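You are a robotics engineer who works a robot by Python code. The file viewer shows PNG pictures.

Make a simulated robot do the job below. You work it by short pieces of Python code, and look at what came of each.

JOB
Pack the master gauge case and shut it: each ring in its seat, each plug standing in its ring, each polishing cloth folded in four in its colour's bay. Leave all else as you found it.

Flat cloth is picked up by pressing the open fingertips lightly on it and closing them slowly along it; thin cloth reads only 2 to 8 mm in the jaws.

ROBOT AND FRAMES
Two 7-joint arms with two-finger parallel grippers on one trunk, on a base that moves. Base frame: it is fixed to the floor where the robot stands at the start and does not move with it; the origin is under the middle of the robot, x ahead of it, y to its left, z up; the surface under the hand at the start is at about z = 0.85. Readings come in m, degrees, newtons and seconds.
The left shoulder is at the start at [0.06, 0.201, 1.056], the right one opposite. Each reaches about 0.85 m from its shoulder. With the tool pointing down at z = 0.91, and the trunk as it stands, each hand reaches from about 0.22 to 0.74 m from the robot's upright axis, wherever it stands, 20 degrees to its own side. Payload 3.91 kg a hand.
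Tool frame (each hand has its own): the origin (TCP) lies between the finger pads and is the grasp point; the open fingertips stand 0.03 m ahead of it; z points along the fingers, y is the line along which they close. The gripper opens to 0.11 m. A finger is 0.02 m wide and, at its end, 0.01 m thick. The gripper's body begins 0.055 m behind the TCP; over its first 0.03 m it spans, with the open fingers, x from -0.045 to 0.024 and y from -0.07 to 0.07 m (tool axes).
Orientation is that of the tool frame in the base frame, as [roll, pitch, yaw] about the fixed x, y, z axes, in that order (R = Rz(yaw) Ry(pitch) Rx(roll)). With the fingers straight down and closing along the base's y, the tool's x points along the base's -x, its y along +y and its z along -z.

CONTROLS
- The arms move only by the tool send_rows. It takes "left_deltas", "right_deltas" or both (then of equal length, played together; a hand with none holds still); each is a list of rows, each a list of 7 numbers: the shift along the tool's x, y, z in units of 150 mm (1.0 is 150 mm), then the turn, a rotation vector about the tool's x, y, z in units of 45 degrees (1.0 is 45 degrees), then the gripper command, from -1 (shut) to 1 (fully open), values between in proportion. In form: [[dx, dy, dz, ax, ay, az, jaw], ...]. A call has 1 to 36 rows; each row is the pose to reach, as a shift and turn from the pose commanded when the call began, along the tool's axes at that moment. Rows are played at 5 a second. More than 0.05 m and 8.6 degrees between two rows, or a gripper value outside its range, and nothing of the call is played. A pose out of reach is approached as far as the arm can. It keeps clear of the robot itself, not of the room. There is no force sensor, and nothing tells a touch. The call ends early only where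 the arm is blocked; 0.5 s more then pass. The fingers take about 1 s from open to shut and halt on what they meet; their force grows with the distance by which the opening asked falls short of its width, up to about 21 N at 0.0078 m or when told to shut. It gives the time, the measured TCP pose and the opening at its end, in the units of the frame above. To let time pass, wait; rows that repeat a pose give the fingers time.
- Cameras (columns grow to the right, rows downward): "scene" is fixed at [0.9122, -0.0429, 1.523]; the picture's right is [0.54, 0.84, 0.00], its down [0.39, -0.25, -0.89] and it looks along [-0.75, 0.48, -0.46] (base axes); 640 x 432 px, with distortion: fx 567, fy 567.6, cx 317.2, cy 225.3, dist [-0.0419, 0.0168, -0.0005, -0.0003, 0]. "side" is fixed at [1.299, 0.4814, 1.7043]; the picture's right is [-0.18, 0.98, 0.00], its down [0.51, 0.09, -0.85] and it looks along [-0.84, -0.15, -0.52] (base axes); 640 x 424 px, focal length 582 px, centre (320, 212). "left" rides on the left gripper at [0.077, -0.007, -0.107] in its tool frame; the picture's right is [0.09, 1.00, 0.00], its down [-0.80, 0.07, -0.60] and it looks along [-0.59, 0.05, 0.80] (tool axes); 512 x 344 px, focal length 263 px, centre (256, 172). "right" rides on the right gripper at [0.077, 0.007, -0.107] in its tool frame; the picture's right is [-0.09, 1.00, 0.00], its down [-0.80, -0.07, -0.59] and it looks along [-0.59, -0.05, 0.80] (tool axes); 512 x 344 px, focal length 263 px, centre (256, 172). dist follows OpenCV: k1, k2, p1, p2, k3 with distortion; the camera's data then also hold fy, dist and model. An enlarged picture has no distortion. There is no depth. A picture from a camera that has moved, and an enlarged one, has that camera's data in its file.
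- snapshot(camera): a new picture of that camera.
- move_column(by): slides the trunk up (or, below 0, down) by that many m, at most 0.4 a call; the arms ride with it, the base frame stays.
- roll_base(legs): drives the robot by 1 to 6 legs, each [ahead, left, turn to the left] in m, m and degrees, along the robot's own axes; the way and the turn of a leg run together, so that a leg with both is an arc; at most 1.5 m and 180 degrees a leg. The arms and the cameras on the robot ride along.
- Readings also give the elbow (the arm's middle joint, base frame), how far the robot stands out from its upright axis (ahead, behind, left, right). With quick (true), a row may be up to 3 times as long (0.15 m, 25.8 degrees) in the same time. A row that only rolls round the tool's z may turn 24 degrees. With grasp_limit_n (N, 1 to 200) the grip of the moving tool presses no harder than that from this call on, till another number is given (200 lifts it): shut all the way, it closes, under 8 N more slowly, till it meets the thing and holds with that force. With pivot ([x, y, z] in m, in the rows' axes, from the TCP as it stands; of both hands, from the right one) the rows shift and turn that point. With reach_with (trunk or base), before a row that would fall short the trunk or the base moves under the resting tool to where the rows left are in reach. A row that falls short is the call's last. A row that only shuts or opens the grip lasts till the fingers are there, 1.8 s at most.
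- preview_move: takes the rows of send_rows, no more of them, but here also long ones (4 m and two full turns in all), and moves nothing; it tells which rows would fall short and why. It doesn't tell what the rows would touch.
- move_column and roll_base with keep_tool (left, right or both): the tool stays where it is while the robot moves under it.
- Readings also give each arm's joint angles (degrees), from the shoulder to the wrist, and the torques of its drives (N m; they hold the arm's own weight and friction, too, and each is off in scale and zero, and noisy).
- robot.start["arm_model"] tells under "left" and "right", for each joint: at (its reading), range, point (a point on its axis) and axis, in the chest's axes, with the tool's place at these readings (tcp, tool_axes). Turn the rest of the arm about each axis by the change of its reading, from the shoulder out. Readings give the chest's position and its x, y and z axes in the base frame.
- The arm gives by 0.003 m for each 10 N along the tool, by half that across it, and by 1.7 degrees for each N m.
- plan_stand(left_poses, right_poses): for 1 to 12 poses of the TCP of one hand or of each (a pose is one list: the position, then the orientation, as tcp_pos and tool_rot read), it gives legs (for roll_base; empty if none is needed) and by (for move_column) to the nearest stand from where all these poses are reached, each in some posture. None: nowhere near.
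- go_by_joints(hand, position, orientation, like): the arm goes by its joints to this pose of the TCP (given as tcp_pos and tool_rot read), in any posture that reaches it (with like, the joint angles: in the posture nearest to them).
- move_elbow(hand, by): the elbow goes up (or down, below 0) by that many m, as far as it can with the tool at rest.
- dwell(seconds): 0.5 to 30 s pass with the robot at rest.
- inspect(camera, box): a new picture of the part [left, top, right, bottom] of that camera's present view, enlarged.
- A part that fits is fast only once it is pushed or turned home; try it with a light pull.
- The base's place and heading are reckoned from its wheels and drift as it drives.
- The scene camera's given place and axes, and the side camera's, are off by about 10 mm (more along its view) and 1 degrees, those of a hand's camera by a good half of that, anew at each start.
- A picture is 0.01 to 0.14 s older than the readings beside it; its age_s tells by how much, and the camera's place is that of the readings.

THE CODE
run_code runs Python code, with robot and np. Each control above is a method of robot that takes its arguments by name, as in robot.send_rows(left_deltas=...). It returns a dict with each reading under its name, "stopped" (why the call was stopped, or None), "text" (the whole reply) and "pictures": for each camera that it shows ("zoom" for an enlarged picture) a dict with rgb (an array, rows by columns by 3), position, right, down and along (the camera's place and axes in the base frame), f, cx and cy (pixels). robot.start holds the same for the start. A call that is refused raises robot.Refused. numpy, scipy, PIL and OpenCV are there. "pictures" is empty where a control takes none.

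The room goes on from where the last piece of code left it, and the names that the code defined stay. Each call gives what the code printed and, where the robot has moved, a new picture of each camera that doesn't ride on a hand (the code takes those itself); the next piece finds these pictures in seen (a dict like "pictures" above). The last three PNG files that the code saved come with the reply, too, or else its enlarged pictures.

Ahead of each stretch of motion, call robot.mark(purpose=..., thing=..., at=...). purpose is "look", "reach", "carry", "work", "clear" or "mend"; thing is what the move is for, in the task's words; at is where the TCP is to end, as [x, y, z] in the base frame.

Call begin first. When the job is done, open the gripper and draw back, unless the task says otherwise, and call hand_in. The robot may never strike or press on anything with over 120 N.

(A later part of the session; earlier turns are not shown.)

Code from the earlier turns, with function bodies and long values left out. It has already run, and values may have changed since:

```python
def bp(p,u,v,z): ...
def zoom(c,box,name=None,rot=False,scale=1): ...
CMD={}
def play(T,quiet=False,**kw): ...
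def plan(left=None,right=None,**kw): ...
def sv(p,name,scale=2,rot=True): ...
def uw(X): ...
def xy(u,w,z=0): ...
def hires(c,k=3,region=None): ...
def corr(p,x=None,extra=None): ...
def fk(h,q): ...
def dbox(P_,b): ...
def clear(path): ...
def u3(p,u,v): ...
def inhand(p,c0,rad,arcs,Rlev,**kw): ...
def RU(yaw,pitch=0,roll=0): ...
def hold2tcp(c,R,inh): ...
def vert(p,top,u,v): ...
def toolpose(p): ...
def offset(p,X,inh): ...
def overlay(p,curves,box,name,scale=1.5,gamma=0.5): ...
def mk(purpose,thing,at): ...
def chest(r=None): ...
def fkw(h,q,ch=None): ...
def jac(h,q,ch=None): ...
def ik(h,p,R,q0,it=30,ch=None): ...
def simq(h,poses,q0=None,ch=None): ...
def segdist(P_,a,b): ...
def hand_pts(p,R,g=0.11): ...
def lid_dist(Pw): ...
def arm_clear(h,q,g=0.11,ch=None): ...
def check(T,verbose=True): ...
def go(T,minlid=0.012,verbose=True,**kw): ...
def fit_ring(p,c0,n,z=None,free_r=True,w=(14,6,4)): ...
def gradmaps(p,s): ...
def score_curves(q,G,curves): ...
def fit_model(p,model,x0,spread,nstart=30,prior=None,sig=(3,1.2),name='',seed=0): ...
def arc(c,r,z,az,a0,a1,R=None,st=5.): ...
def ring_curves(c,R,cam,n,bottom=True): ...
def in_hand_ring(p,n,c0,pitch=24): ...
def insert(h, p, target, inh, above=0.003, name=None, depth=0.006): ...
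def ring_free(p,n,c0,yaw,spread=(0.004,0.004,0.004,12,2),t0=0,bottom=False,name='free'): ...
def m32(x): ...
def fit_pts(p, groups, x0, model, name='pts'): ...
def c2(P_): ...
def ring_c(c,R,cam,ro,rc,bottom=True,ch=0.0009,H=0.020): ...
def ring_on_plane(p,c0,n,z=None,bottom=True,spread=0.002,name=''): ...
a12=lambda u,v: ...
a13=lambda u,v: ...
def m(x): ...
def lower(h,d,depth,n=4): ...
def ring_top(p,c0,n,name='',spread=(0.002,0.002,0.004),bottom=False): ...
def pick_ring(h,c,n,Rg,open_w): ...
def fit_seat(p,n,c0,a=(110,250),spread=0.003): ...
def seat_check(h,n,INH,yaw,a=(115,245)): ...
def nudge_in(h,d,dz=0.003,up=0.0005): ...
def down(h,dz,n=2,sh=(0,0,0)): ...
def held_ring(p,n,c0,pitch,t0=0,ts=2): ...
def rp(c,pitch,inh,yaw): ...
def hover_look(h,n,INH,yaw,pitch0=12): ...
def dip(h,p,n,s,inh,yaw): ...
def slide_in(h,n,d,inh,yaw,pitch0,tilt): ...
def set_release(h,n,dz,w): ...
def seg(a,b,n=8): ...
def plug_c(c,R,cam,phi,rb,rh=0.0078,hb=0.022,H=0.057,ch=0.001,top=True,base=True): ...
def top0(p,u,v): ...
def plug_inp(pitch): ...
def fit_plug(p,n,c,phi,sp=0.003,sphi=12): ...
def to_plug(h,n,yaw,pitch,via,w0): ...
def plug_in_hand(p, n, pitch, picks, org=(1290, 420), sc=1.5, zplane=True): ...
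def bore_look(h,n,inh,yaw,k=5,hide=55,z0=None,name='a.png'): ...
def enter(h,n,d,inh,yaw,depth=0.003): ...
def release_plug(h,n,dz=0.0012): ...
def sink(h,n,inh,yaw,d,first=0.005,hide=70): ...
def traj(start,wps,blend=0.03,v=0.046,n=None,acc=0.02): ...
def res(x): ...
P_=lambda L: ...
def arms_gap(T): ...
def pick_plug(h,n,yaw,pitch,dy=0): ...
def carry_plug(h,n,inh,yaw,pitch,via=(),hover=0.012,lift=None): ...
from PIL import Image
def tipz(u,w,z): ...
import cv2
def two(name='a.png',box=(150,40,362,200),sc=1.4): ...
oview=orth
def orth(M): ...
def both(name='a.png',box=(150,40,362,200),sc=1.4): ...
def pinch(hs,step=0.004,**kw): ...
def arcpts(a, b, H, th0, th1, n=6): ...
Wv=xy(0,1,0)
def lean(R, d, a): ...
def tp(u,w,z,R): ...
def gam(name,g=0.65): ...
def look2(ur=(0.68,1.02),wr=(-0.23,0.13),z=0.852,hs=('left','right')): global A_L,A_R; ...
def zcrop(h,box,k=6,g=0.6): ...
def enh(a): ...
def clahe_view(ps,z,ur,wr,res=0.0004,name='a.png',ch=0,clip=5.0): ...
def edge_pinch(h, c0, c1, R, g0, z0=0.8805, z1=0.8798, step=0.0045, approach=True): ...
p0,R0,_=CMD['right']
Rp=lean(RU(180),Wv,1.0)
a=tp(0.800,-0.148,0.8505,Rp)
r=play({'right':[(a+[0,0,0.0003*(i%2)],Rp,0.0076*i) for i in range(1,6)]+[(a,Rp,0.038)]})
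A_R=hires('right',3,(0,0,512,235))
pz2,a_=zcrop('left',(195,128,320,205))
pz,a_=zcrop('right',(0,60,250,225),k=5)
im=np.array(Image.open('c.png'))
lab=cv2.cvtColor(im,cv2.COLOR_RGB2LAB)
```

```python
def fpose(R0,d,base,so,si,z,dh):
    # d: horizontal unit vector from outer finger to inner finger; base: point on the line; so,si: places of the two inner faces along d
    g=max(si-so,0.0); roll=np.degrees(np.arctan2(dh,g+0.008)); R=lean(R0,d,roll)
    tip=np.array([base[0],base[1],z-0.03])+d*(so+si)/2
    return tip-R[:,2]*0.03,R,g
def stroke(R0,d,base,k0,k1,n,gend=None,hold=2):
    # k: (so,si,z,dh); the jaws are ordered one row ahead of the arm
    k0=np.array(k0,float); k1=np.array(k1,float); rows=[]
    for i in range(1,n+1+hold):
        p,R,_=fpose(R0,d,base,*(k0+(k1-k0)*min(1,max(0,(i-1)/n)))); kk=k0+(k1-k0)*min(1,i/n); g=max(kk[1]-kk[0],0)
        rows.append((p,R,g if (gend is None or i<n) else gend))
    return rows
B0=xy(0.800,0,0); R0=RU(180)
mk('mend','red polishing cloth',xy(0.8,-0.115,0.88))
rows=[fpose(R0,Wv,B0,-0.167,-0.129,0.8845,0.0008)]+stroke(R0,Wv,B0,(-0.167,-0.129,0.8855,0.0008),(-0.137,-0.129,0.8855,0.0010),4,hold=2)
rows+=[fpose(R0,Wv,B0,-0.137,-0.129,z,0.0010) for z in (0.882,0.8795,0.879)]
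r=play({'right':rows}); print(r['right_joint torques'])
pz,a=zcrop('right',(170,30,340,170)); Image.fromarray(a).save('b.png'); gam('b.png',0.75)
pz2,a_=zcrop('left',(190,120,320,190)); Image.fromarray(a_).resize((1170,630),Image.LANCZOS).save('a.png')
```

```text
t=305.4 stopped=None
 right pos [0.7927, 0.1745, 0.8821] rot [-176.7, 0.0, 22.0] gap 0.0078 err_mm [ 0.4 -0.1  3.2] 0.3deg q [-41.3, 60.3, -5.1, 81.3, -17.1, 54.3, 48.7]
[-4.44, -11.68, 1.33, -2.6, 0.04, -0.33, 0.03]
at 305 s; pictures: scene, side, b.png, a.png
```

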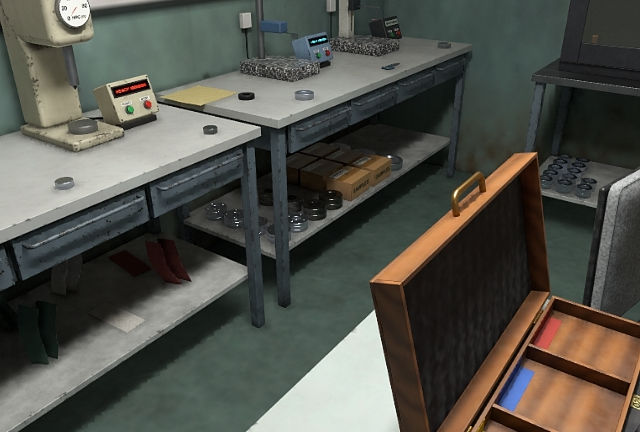

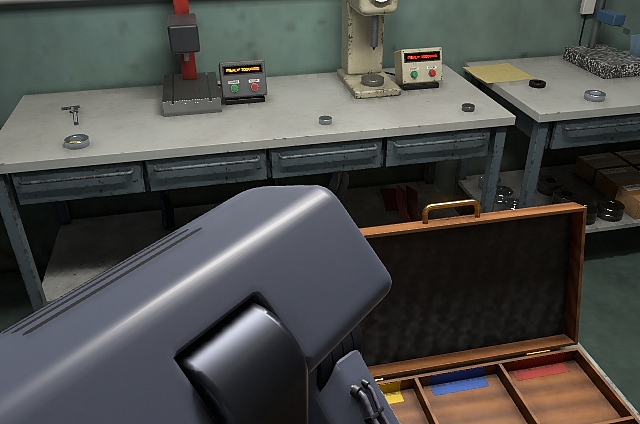

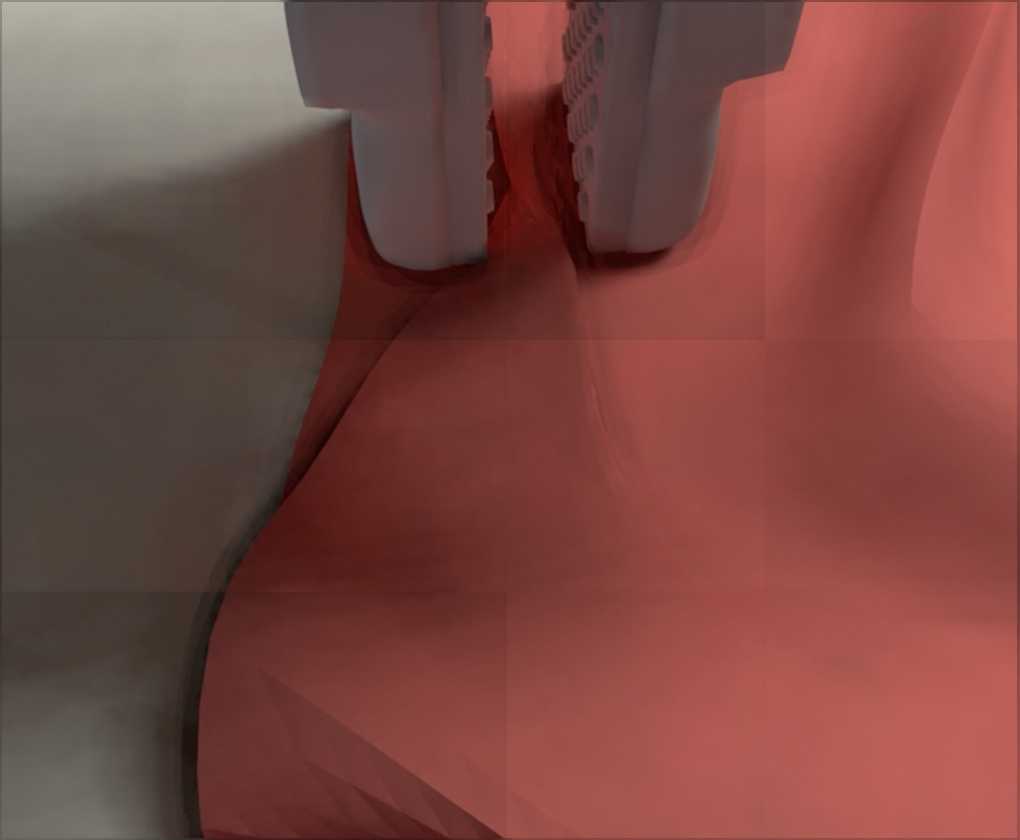

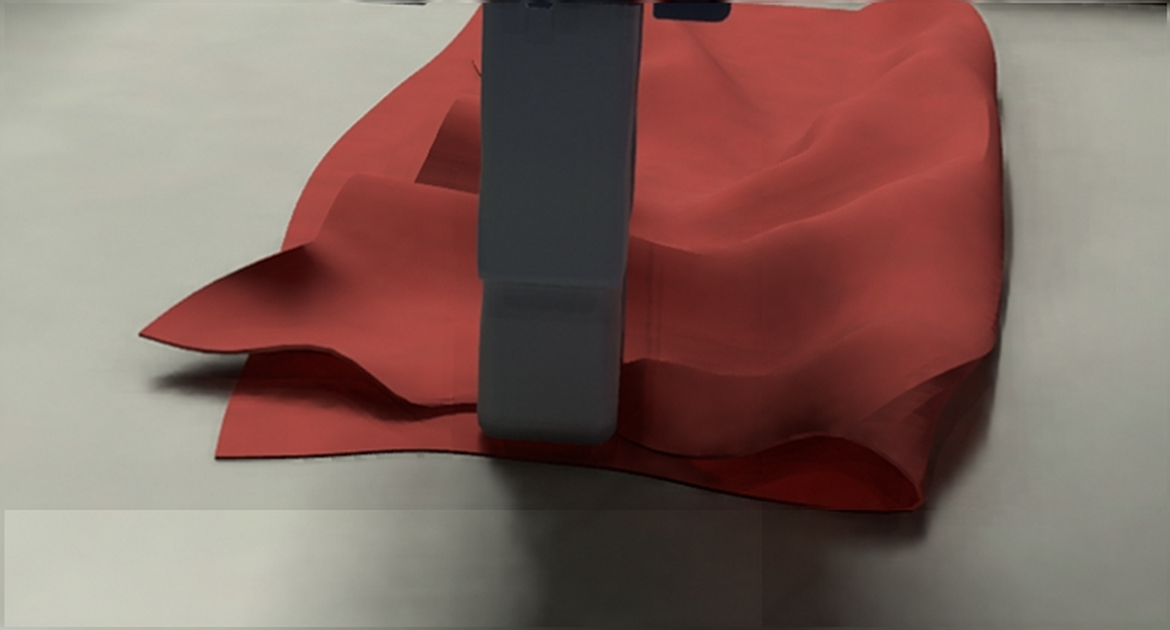

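```python
rows=stroke(R0,Wv,B0,(-0.137,-0.129,0.8795,0.0006),(-0.137,-0.094,0.8795,0.0004),7,hold=2)
rows+=[fpose(R0,Wv,B0,-0.137,-0.094,0.8812,-0.0025),fpose(R0,Wv,B0,-0.1425,-0.094,0.8812,-0.0025),fpose(R0,Wv,B0,-0.1425,-0.094,0.8810,-0.0025),fpose(R0,Wv,B0,-0.1425,-0.094,0.8795,0.0),fpose(R0,Wv,B0,-0.1425,-0.094,0.8780,0.0008)]
r=play({'right':rows}); print(r['right_joint torques'])
pz,a=zcrop('right',(150,30,360,170)); Image.fromarray(a).save('b.png'); gam('b.png',0.75)
pz2,a_=zcrop('left',(190,120,320,190)); Image.fromarray(a_).resize((1170,630),Image.LANCZOS).save('a.png')
```

```text
t=308.5 stopped=None
 right pos [0.7867, 0.1889, 0.8816] rot [-179.4, -0.2, 22.2] gap 0.0476 err_mm [ 0.5 -0.8  3.6] 0.4deg q [-38.6, 57.8, -4.5, 85.1, -16.6, 50.8, 46.4]
[-4.82, -10.02, 1.39, -2.11, 0.03, -0.38, 0.04]
at 309 s; pictures: scene, side, b.png, a.png
```

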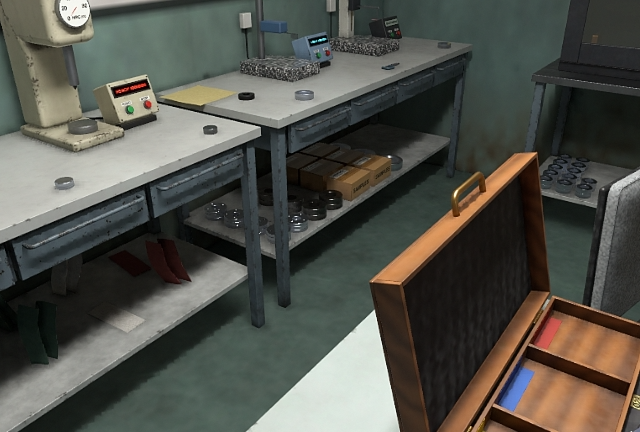

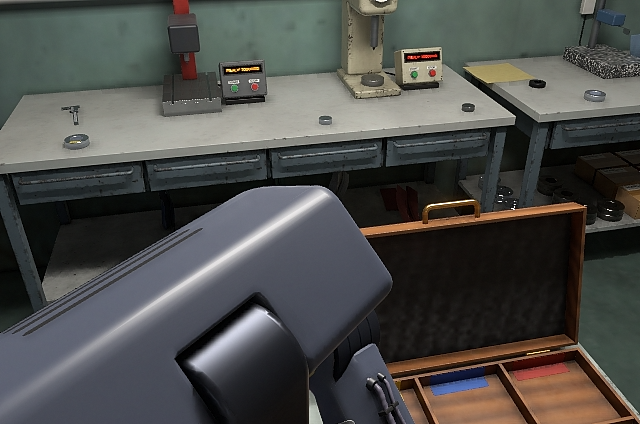

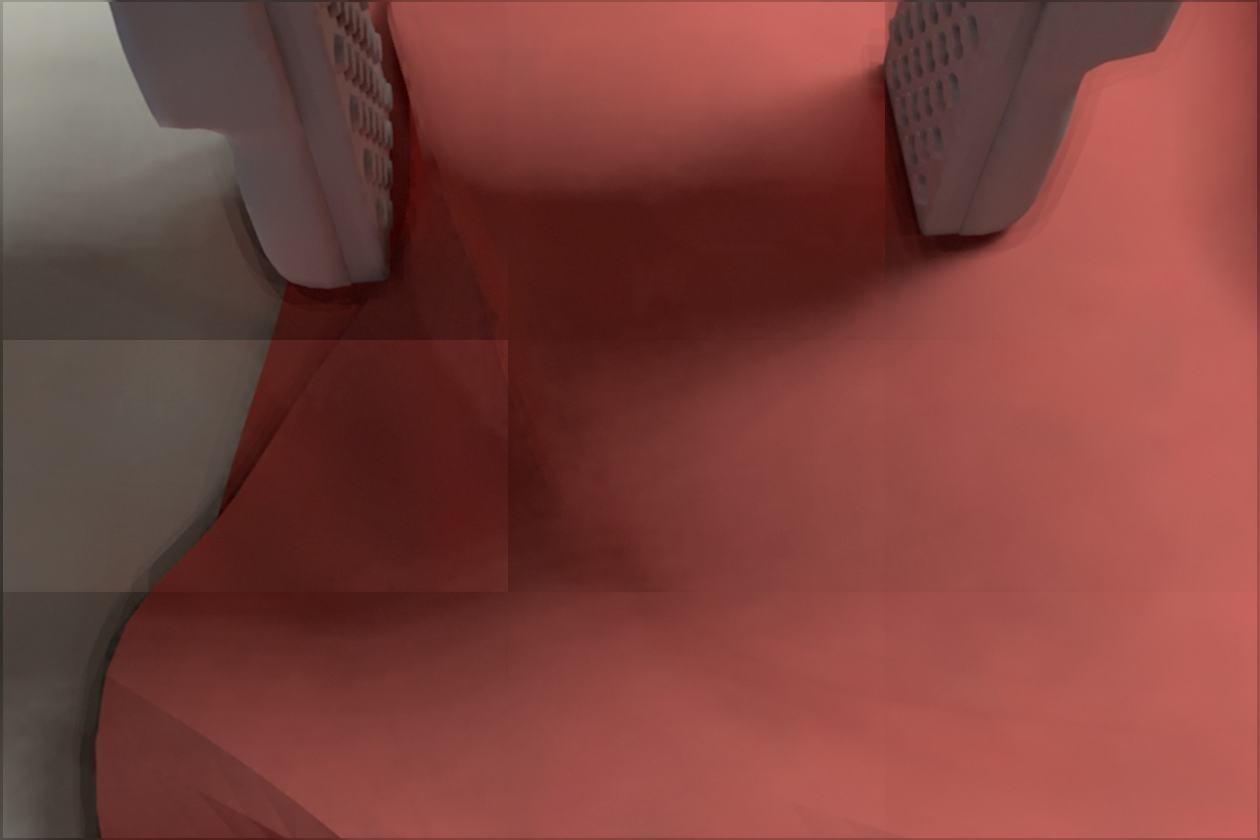

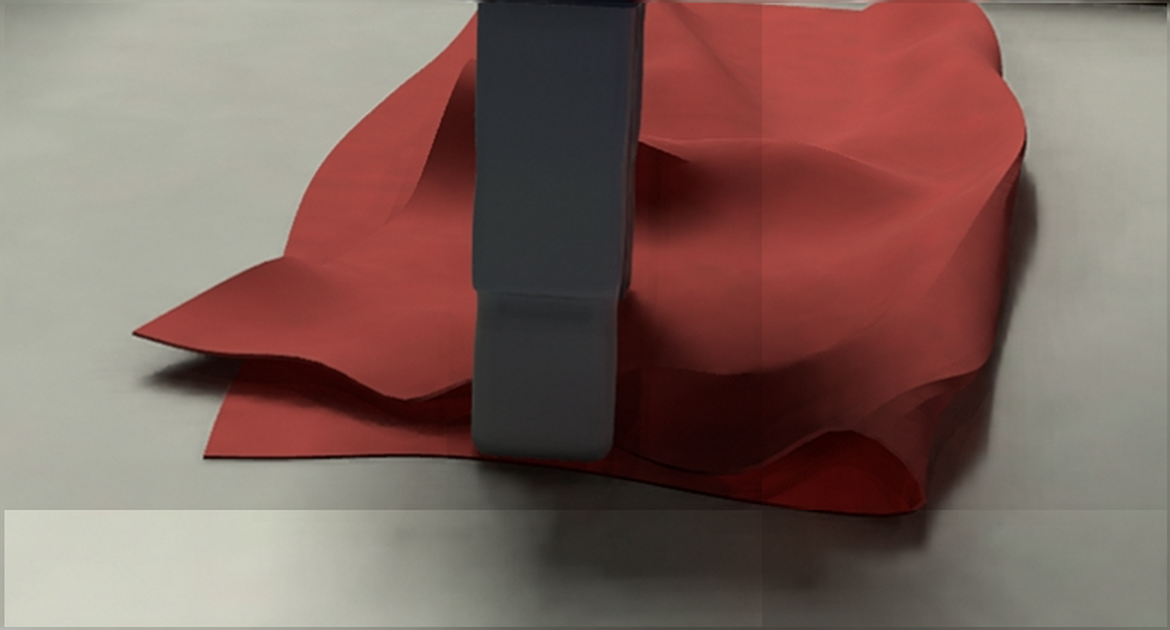

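```python
mk('reach','red polishing cloth',xy(0.8,-0.095,0.88))
rows=stroke(R0,Wv,B0,(-0.1425,-0.094,0.8780,0.0006),(-0.116,-0.094,0.8780,0.0006),6,hold=2)
r=play({'right':rows}); print(r['right_joint torques'])
pz,a=zcrop('right',(150,30,360,170)); Image.fromarray(a).save('b.png'); gam('b.png',0.75)
pz2,a_=zcrop('left',(190,120,320,190)); Image.fromarray(a_).resize((1170,630),Image.LANCZOS).save('a.png')
```

```text
t=311.0 stopped=None
 right pos [0.7811, 0.2025, 0.8824] rot [-179.1, -0.2, 22.0] gap 0.0251 err_mm [-0.2  0.7  4.4] 0.3deg q [-37.7, 56.6, -4.9, 86.8, -16.9, 50.2, 45.6]
[-4.71, -9.94, 1.23, -2.61, -0.04, -0.32, 0.04]
at 311 s; pictures: scene, side, b.png, a.png
```

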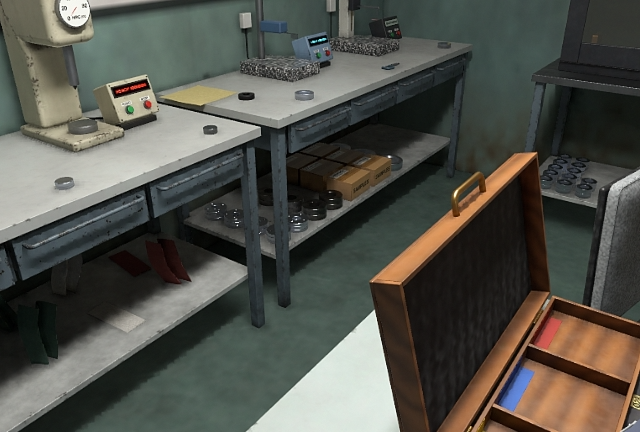

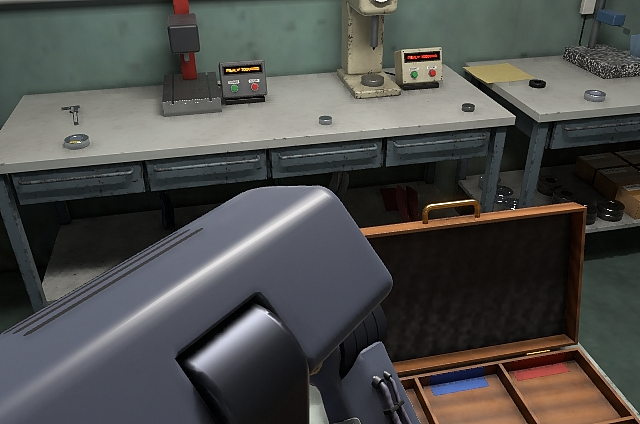

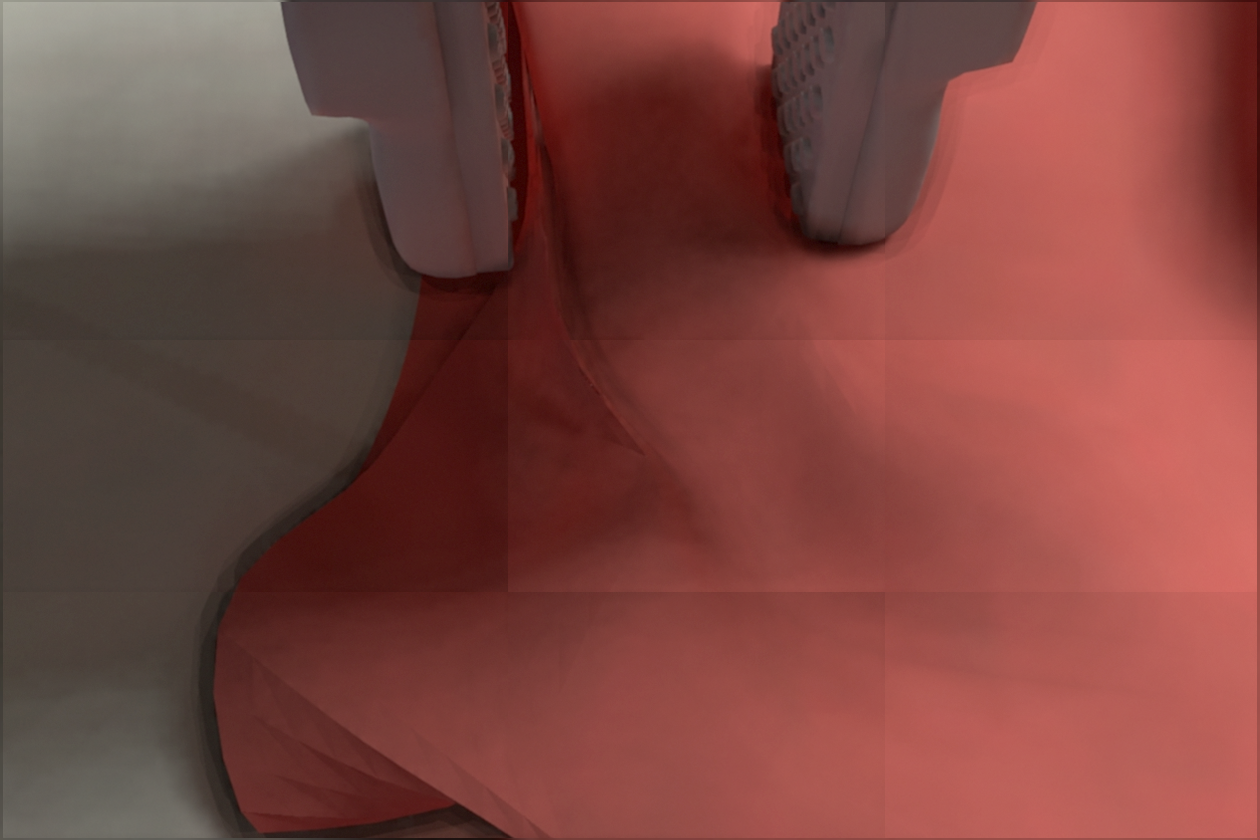

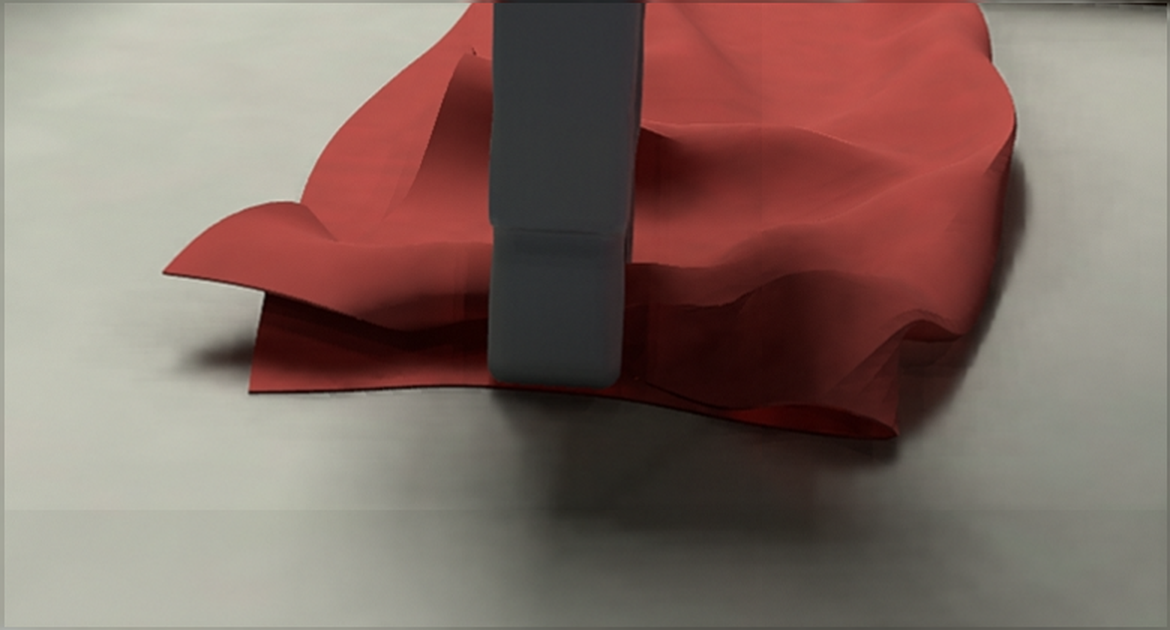

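```python
rows=stroke(R0,Wv,B0,(-0.116,-0.094,0.8780,0.0006),(-0.098,-0.095,0.8785,0.0004),4,gend=0.0,hold=3)
r=play({'right':rows}); print(r['right_joint torques'])
p0,Rc_,_=CMD['right']
mk('carry','red polishing cloth',p0+[0,0,0.025])
r=go(plan(right=[(p0+[0,0,0.025],RU(180),0.0,0.25)]),verbose=False)
pz,a=zcrop('right',(150,30,360,170)); Image.fromarray(a).save('b.png'); gam('b.png',0.75)
pz2,a_=zcrop('left',(190,120,320,190)); Image.fromarray(a_).resize((1170,630),Image.LANCZOS).save('a.png')
```

```text
t=312.8 stopped=None
 right pos [0.7792, 0.2084, 0.8817] rot [-178.4, 0.0, 22.1] gap 0.0035 err_mm [ 0.9 -0.8  3.2] 0.5deg q [-37.8, 56.0, -5.4, 87.8, -17.4, 50.0, 45.7]
[-3.7, -10.71, 0.54, -2.03, -0.21, 0.08, -0.02]
t=313.9 stopped=None
 right pos [0.7779, 0.2093, 0.9037] rot [-179.8, 0.0, 22.2] gap 0.0033 err_mm [-0.4  0.1  0.2] 0.3deg q [-37.2, 52.9, -4.6, 88.3, -16.5, 51.5, 44.4]
at 314 s; pictures: scene, side, b.png, a.png
```

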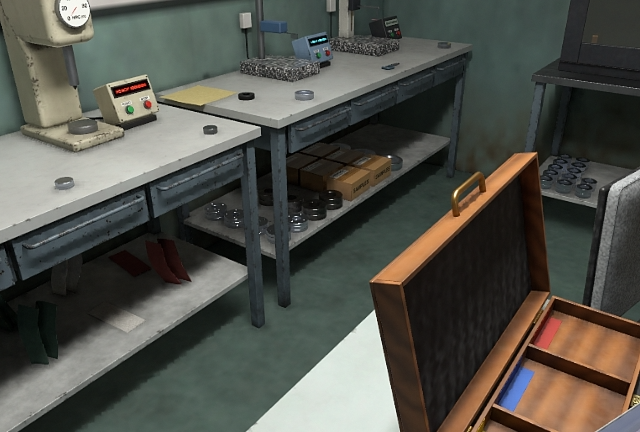

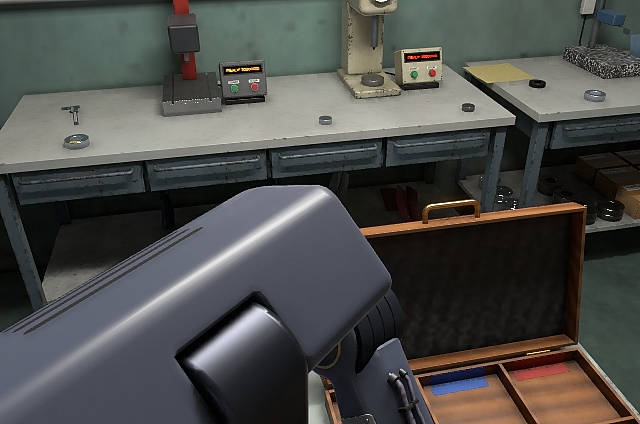

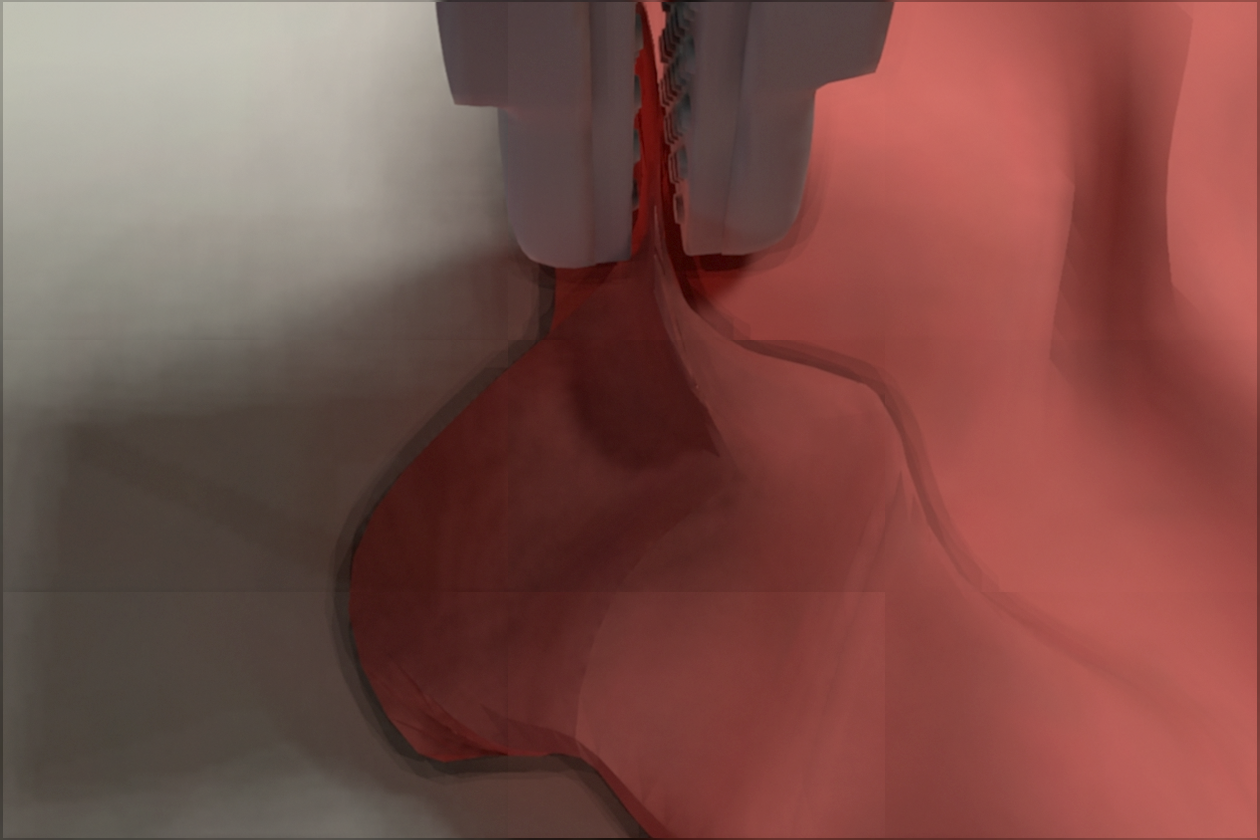

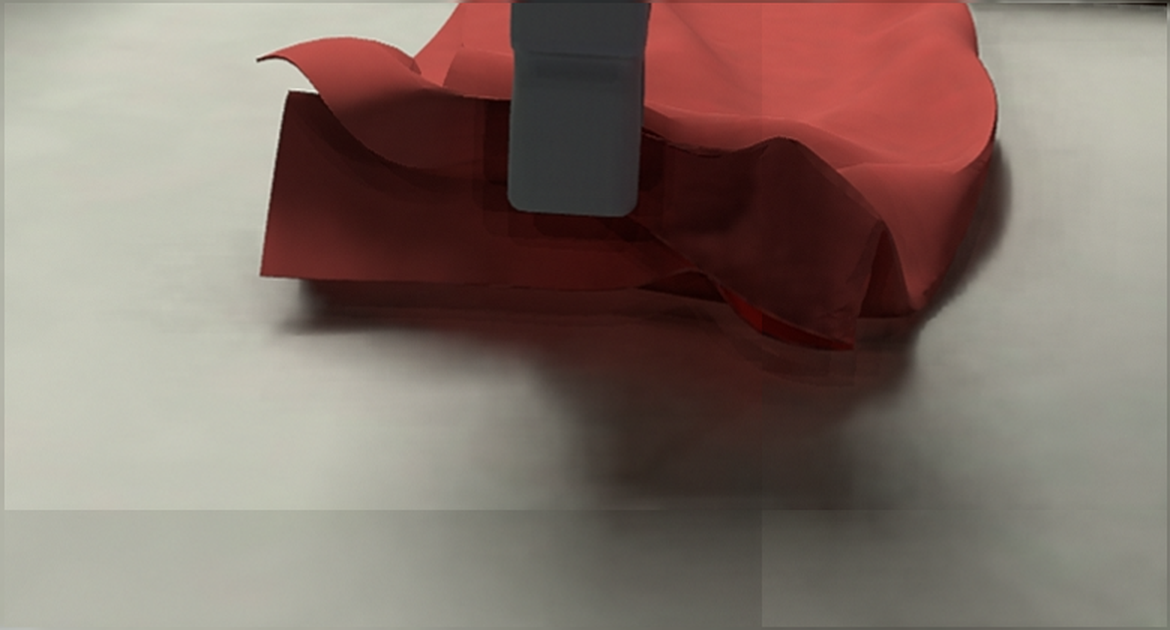

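```python
mk('carry','red polishing cloth',xy(0.775,0.48,0.89))
T=plan(right=[(xy(0.80,0.02,1.075),RU(180),0.0,0.55),(xy(0.79,0.07,1.135),RU(180),0.0,0.55)],blend=0.03)
r=go(T)
pz2,a_=zcrop('left',(190,140,320,240)); Image.fromarray(a_).resize((1170,900),Image.LANCZOS).save('a.png')
A_R=hires('right',3,(0,0,512,235)); sv(A_R,'b.png',1.0,rot=True); gam('b.png')
```

```text
right end q [-29.  24.  -6.  80. -16.  85.  25.] margins [ 92.  66. 141.  61. 148.  30. 128.] lid 0.143 elbow [1.07 0.2  1.37] maxstep 3
13 rows: every row is in reach
t=317.1 stopped=None
 right pos [0.7056, 0.3619, 1.1344] rot [-179.8, 0.0, 22.2] gap 0.0033 err_mm [-0.7  1.1 -0.6] 0.3deg q [-28.9, 23.7, -6.0, 80.2, -16.0, 84.6, 24.4]
at 320 s; pictures: scene, side, a.png, b.png
```

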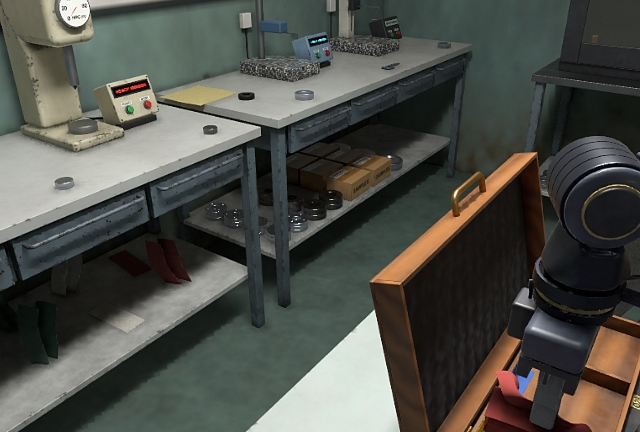

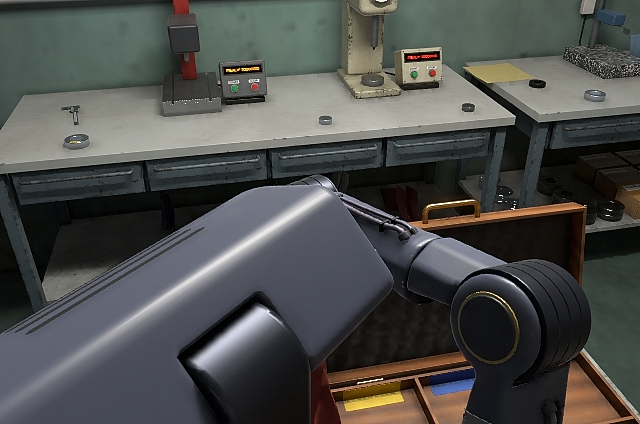

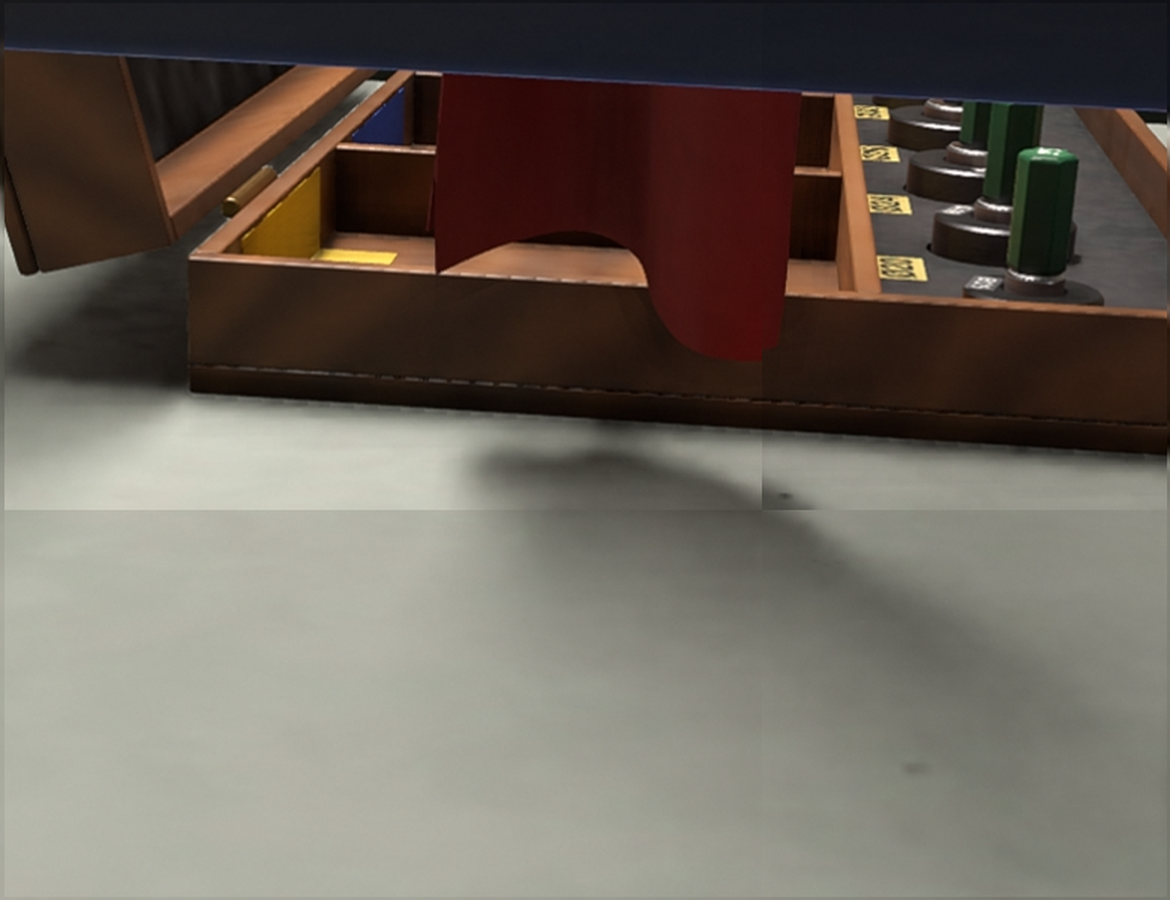

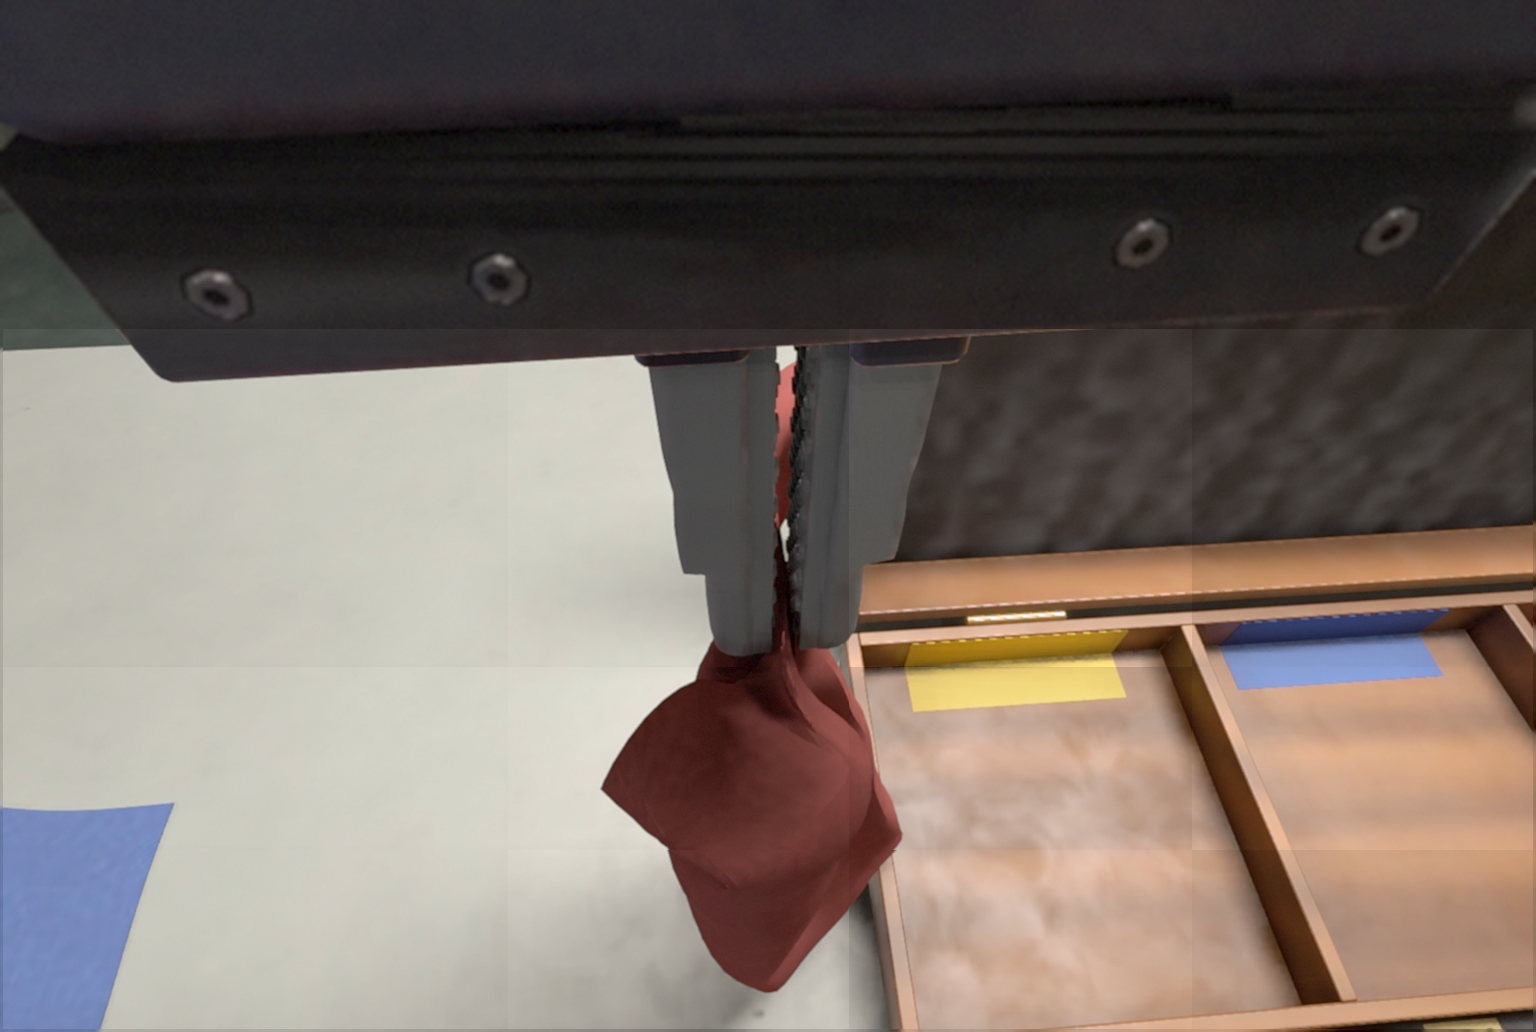

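```python
def on_w(p,u_,v_,w):
    q=corr(p); X=bp(q,u_,v_,0.85); c=np.array(q['position']); a=uw(c); b=uw(X); t=(w-a[1])/(b[1]-a[1]); return a+(b-a)*t
def pk(box,k,sc,x,y):  # pick in a rotated crop -> raw hires pixel
    return box[2]*k-x/sc, box[3]*k-y/sc
for x,y in [(437,273),(580,232),(650,290),(700,350),(775,352),(800,95),(443,75)]:
    print([on_w(pz2,*pk((190,140,320,240),6,1.5,x,y),w).round(3) for w in (0.055,0.085)])
oview([A_R],0.8845,(0.64,0.92),(0.08,0.50),res=0.0004,name='a.png')
z=zoom('side',[290,330,420,424]); z=zoom('scene',[440,330,640,432])
```

```text
[array([0.757, 0.055, 0.901]), array([0.754, 0.085, 0.894])]
[array([0.789, 0.055, 0.912]), array([0.787, 0.085, 0.906])]
[array([0.805, 0.055, 0.9  ]), array([0.804, 0.085, 0.893])]
[array([0.817, 0.055, 0.887]), array([0.817, 0.085, 0.879])]
[array([0.834, 0.055, 0.887]), array([0.835, 0.085, 0.88 ])]
[array([0.835, 0.055, 0.945]), array([0.836, 0.085, 0.94 ])]
[array([0.758, 0.055, 0.945]), array([0.754, 0.085, 0.941])]
at 320 s; pictures: a.png
```

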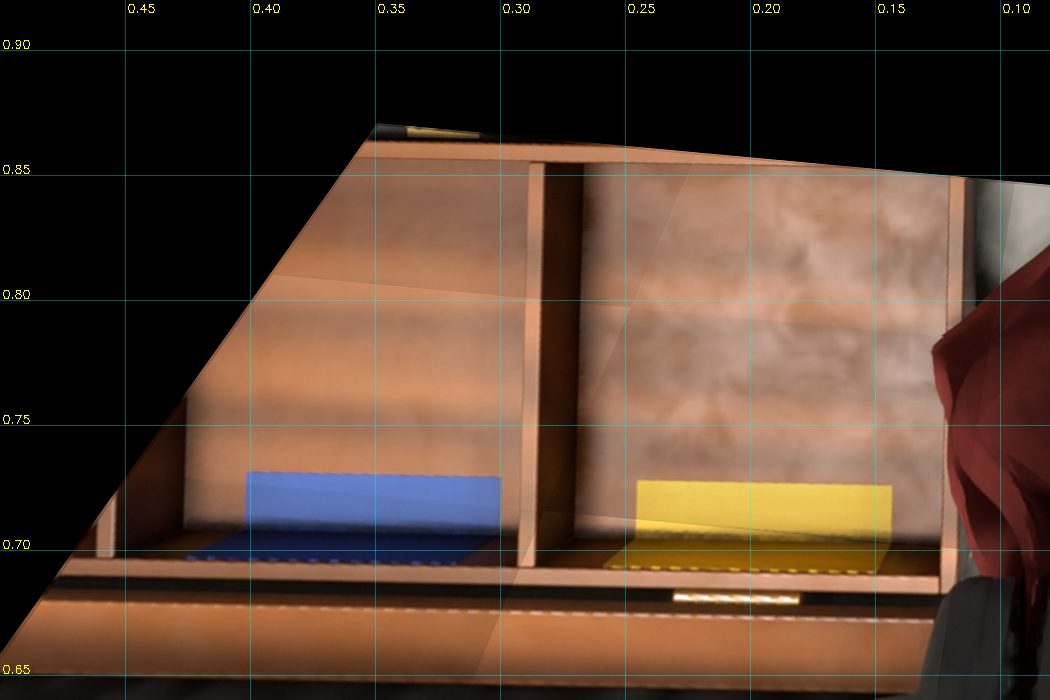

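```python
T=plan(right=[(xy(0.78,0.16,1.125),RU(180),0.0,0.5),(xy(0.776,0.33,1.05),RU(180),0.0,0.5),(xy(0.776,0.47,1.045),RU(180),0.0,0.45)],blend=0.04)
r=go(T)
A_R=hires('right',3,(0,0,512,235)); sv(A_R,'b.png',1.0,rot=True); gam('b.png')
oview([A_R],0.862,(0.66,0.90),(0.28,0.66),res=0.0004,name='a.png')
pz2,a_=zcrop('left',(190,160,320,225)); Image.fromarray(a_).resize((1170,585),Image.LANCZOS).save('c.png')
```

```text
right end q [ 18.  30. -17.  62.  -8.  78. -32.] margins [101.  88. 130.  60. 147.  31. 140.] lid 0.112 elbow [1.03 0.31 1.31] maxstep 3
20 rows: every row is in reach
t=325.3 stopped=None
 right pos [0.5429, 0.7244, 1.0446] rot [-179.9, 0.0, 22.2] gap 0.0033 err_mm [-0.5 -2.1 -0.4] 0.2deg q [17.9, 29.9, -16.7, 62.1, -8.9, 78.4, -32.2]
at 325 s; pictures: scene, side, b.png, a.png, c.png
```

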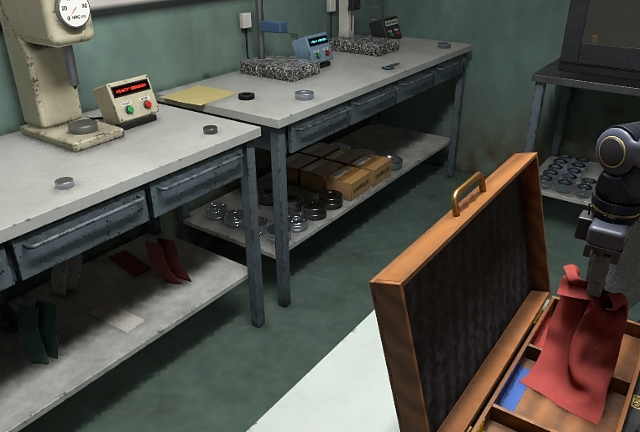

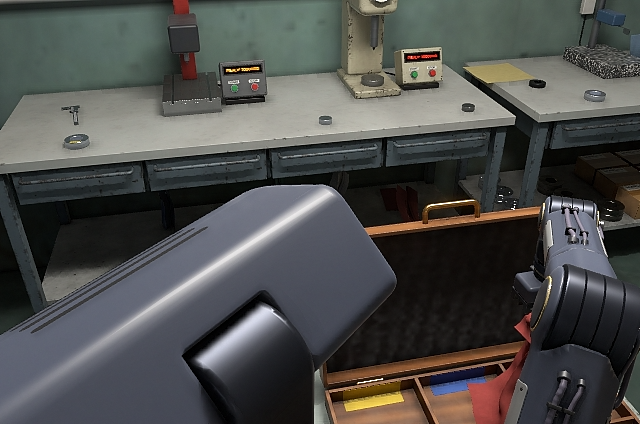

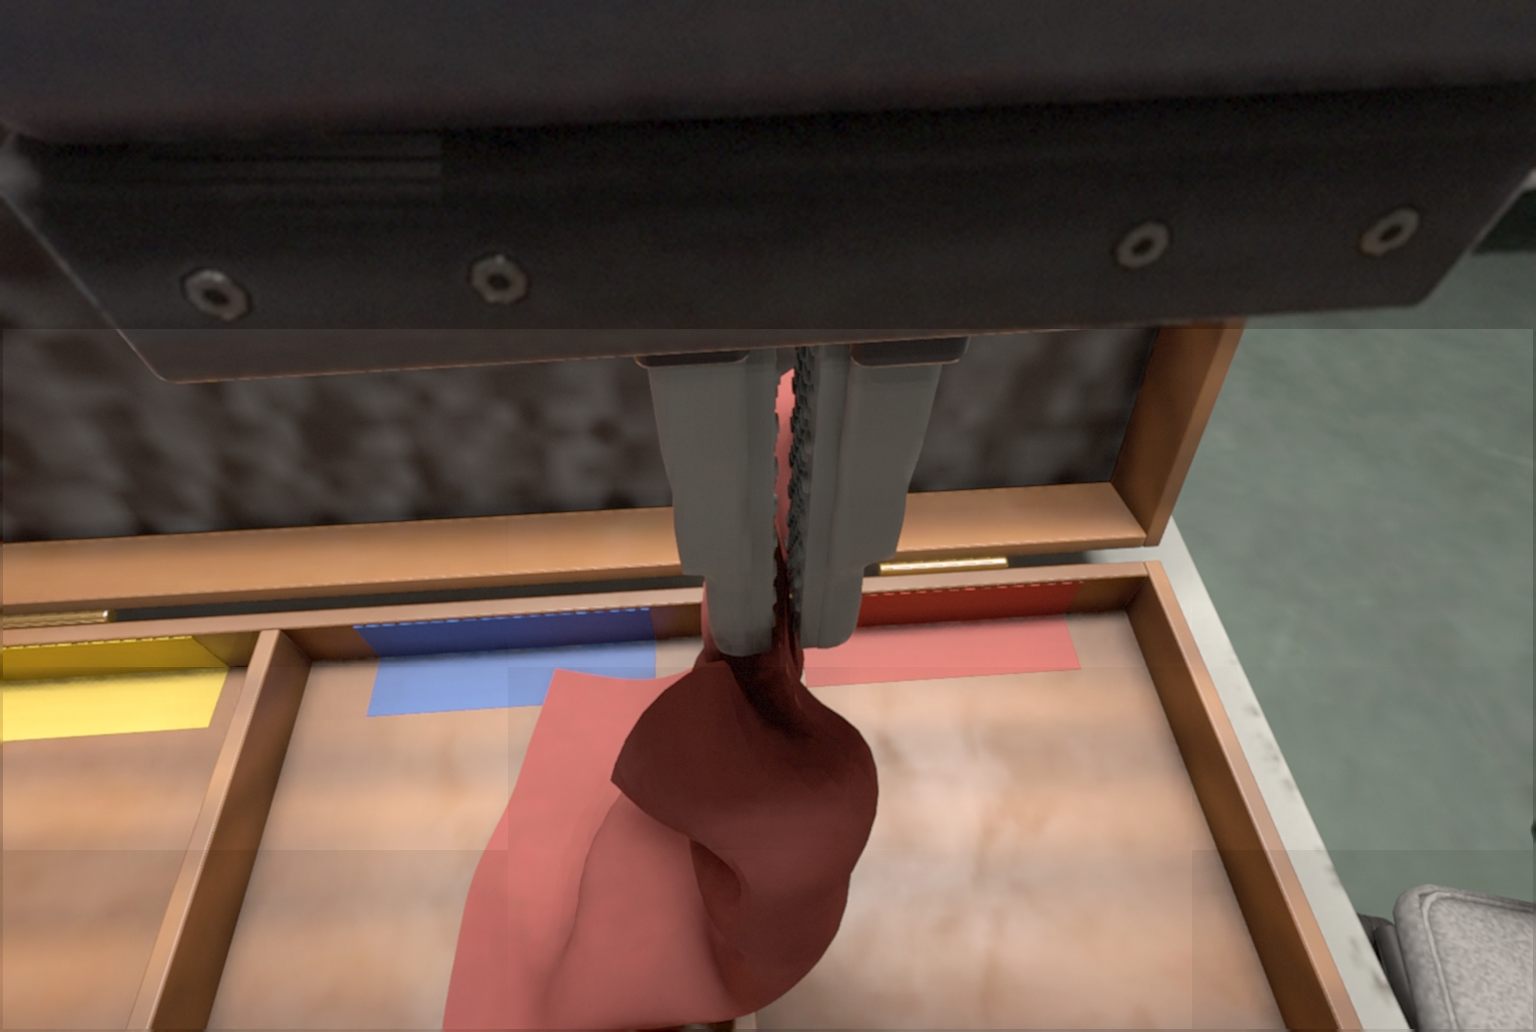

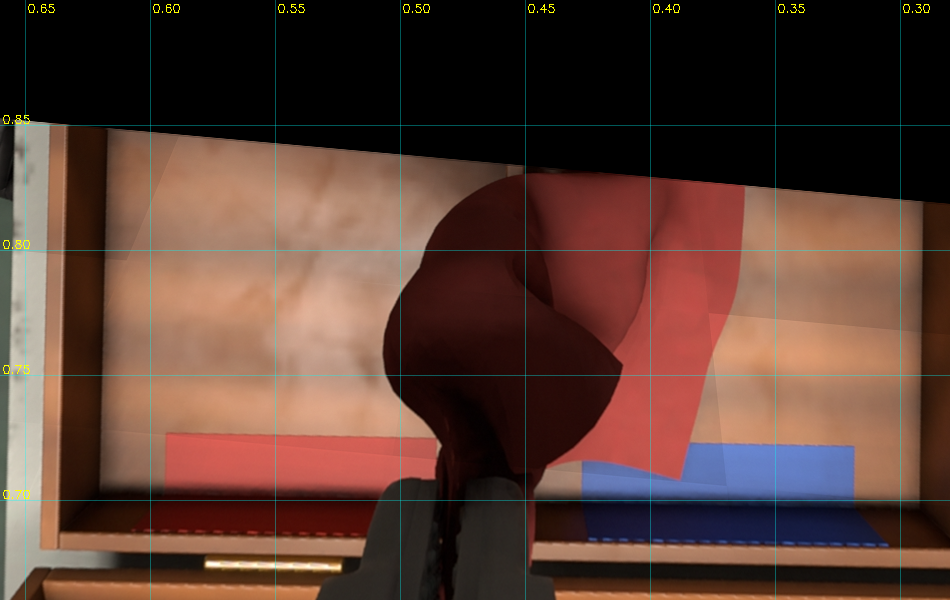

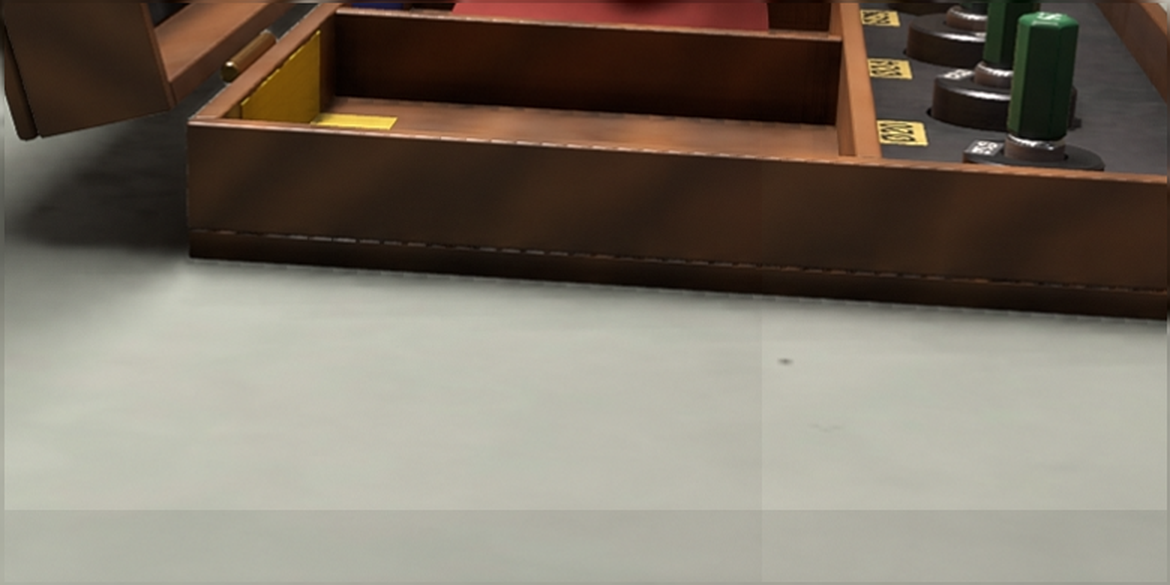

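```python
def scn(box=(490,250,640,432),name='a.png',k=6):
    p=hires('scene',k,box); a=p['rgb'][box[1]*k:box[3]*k,box[0]*k:box[2]*k]; Image.fromarray(a).save(name); gam(name,0.75); return p
S1=scn()
```

```text
at 325 s; pictures: a.png
```

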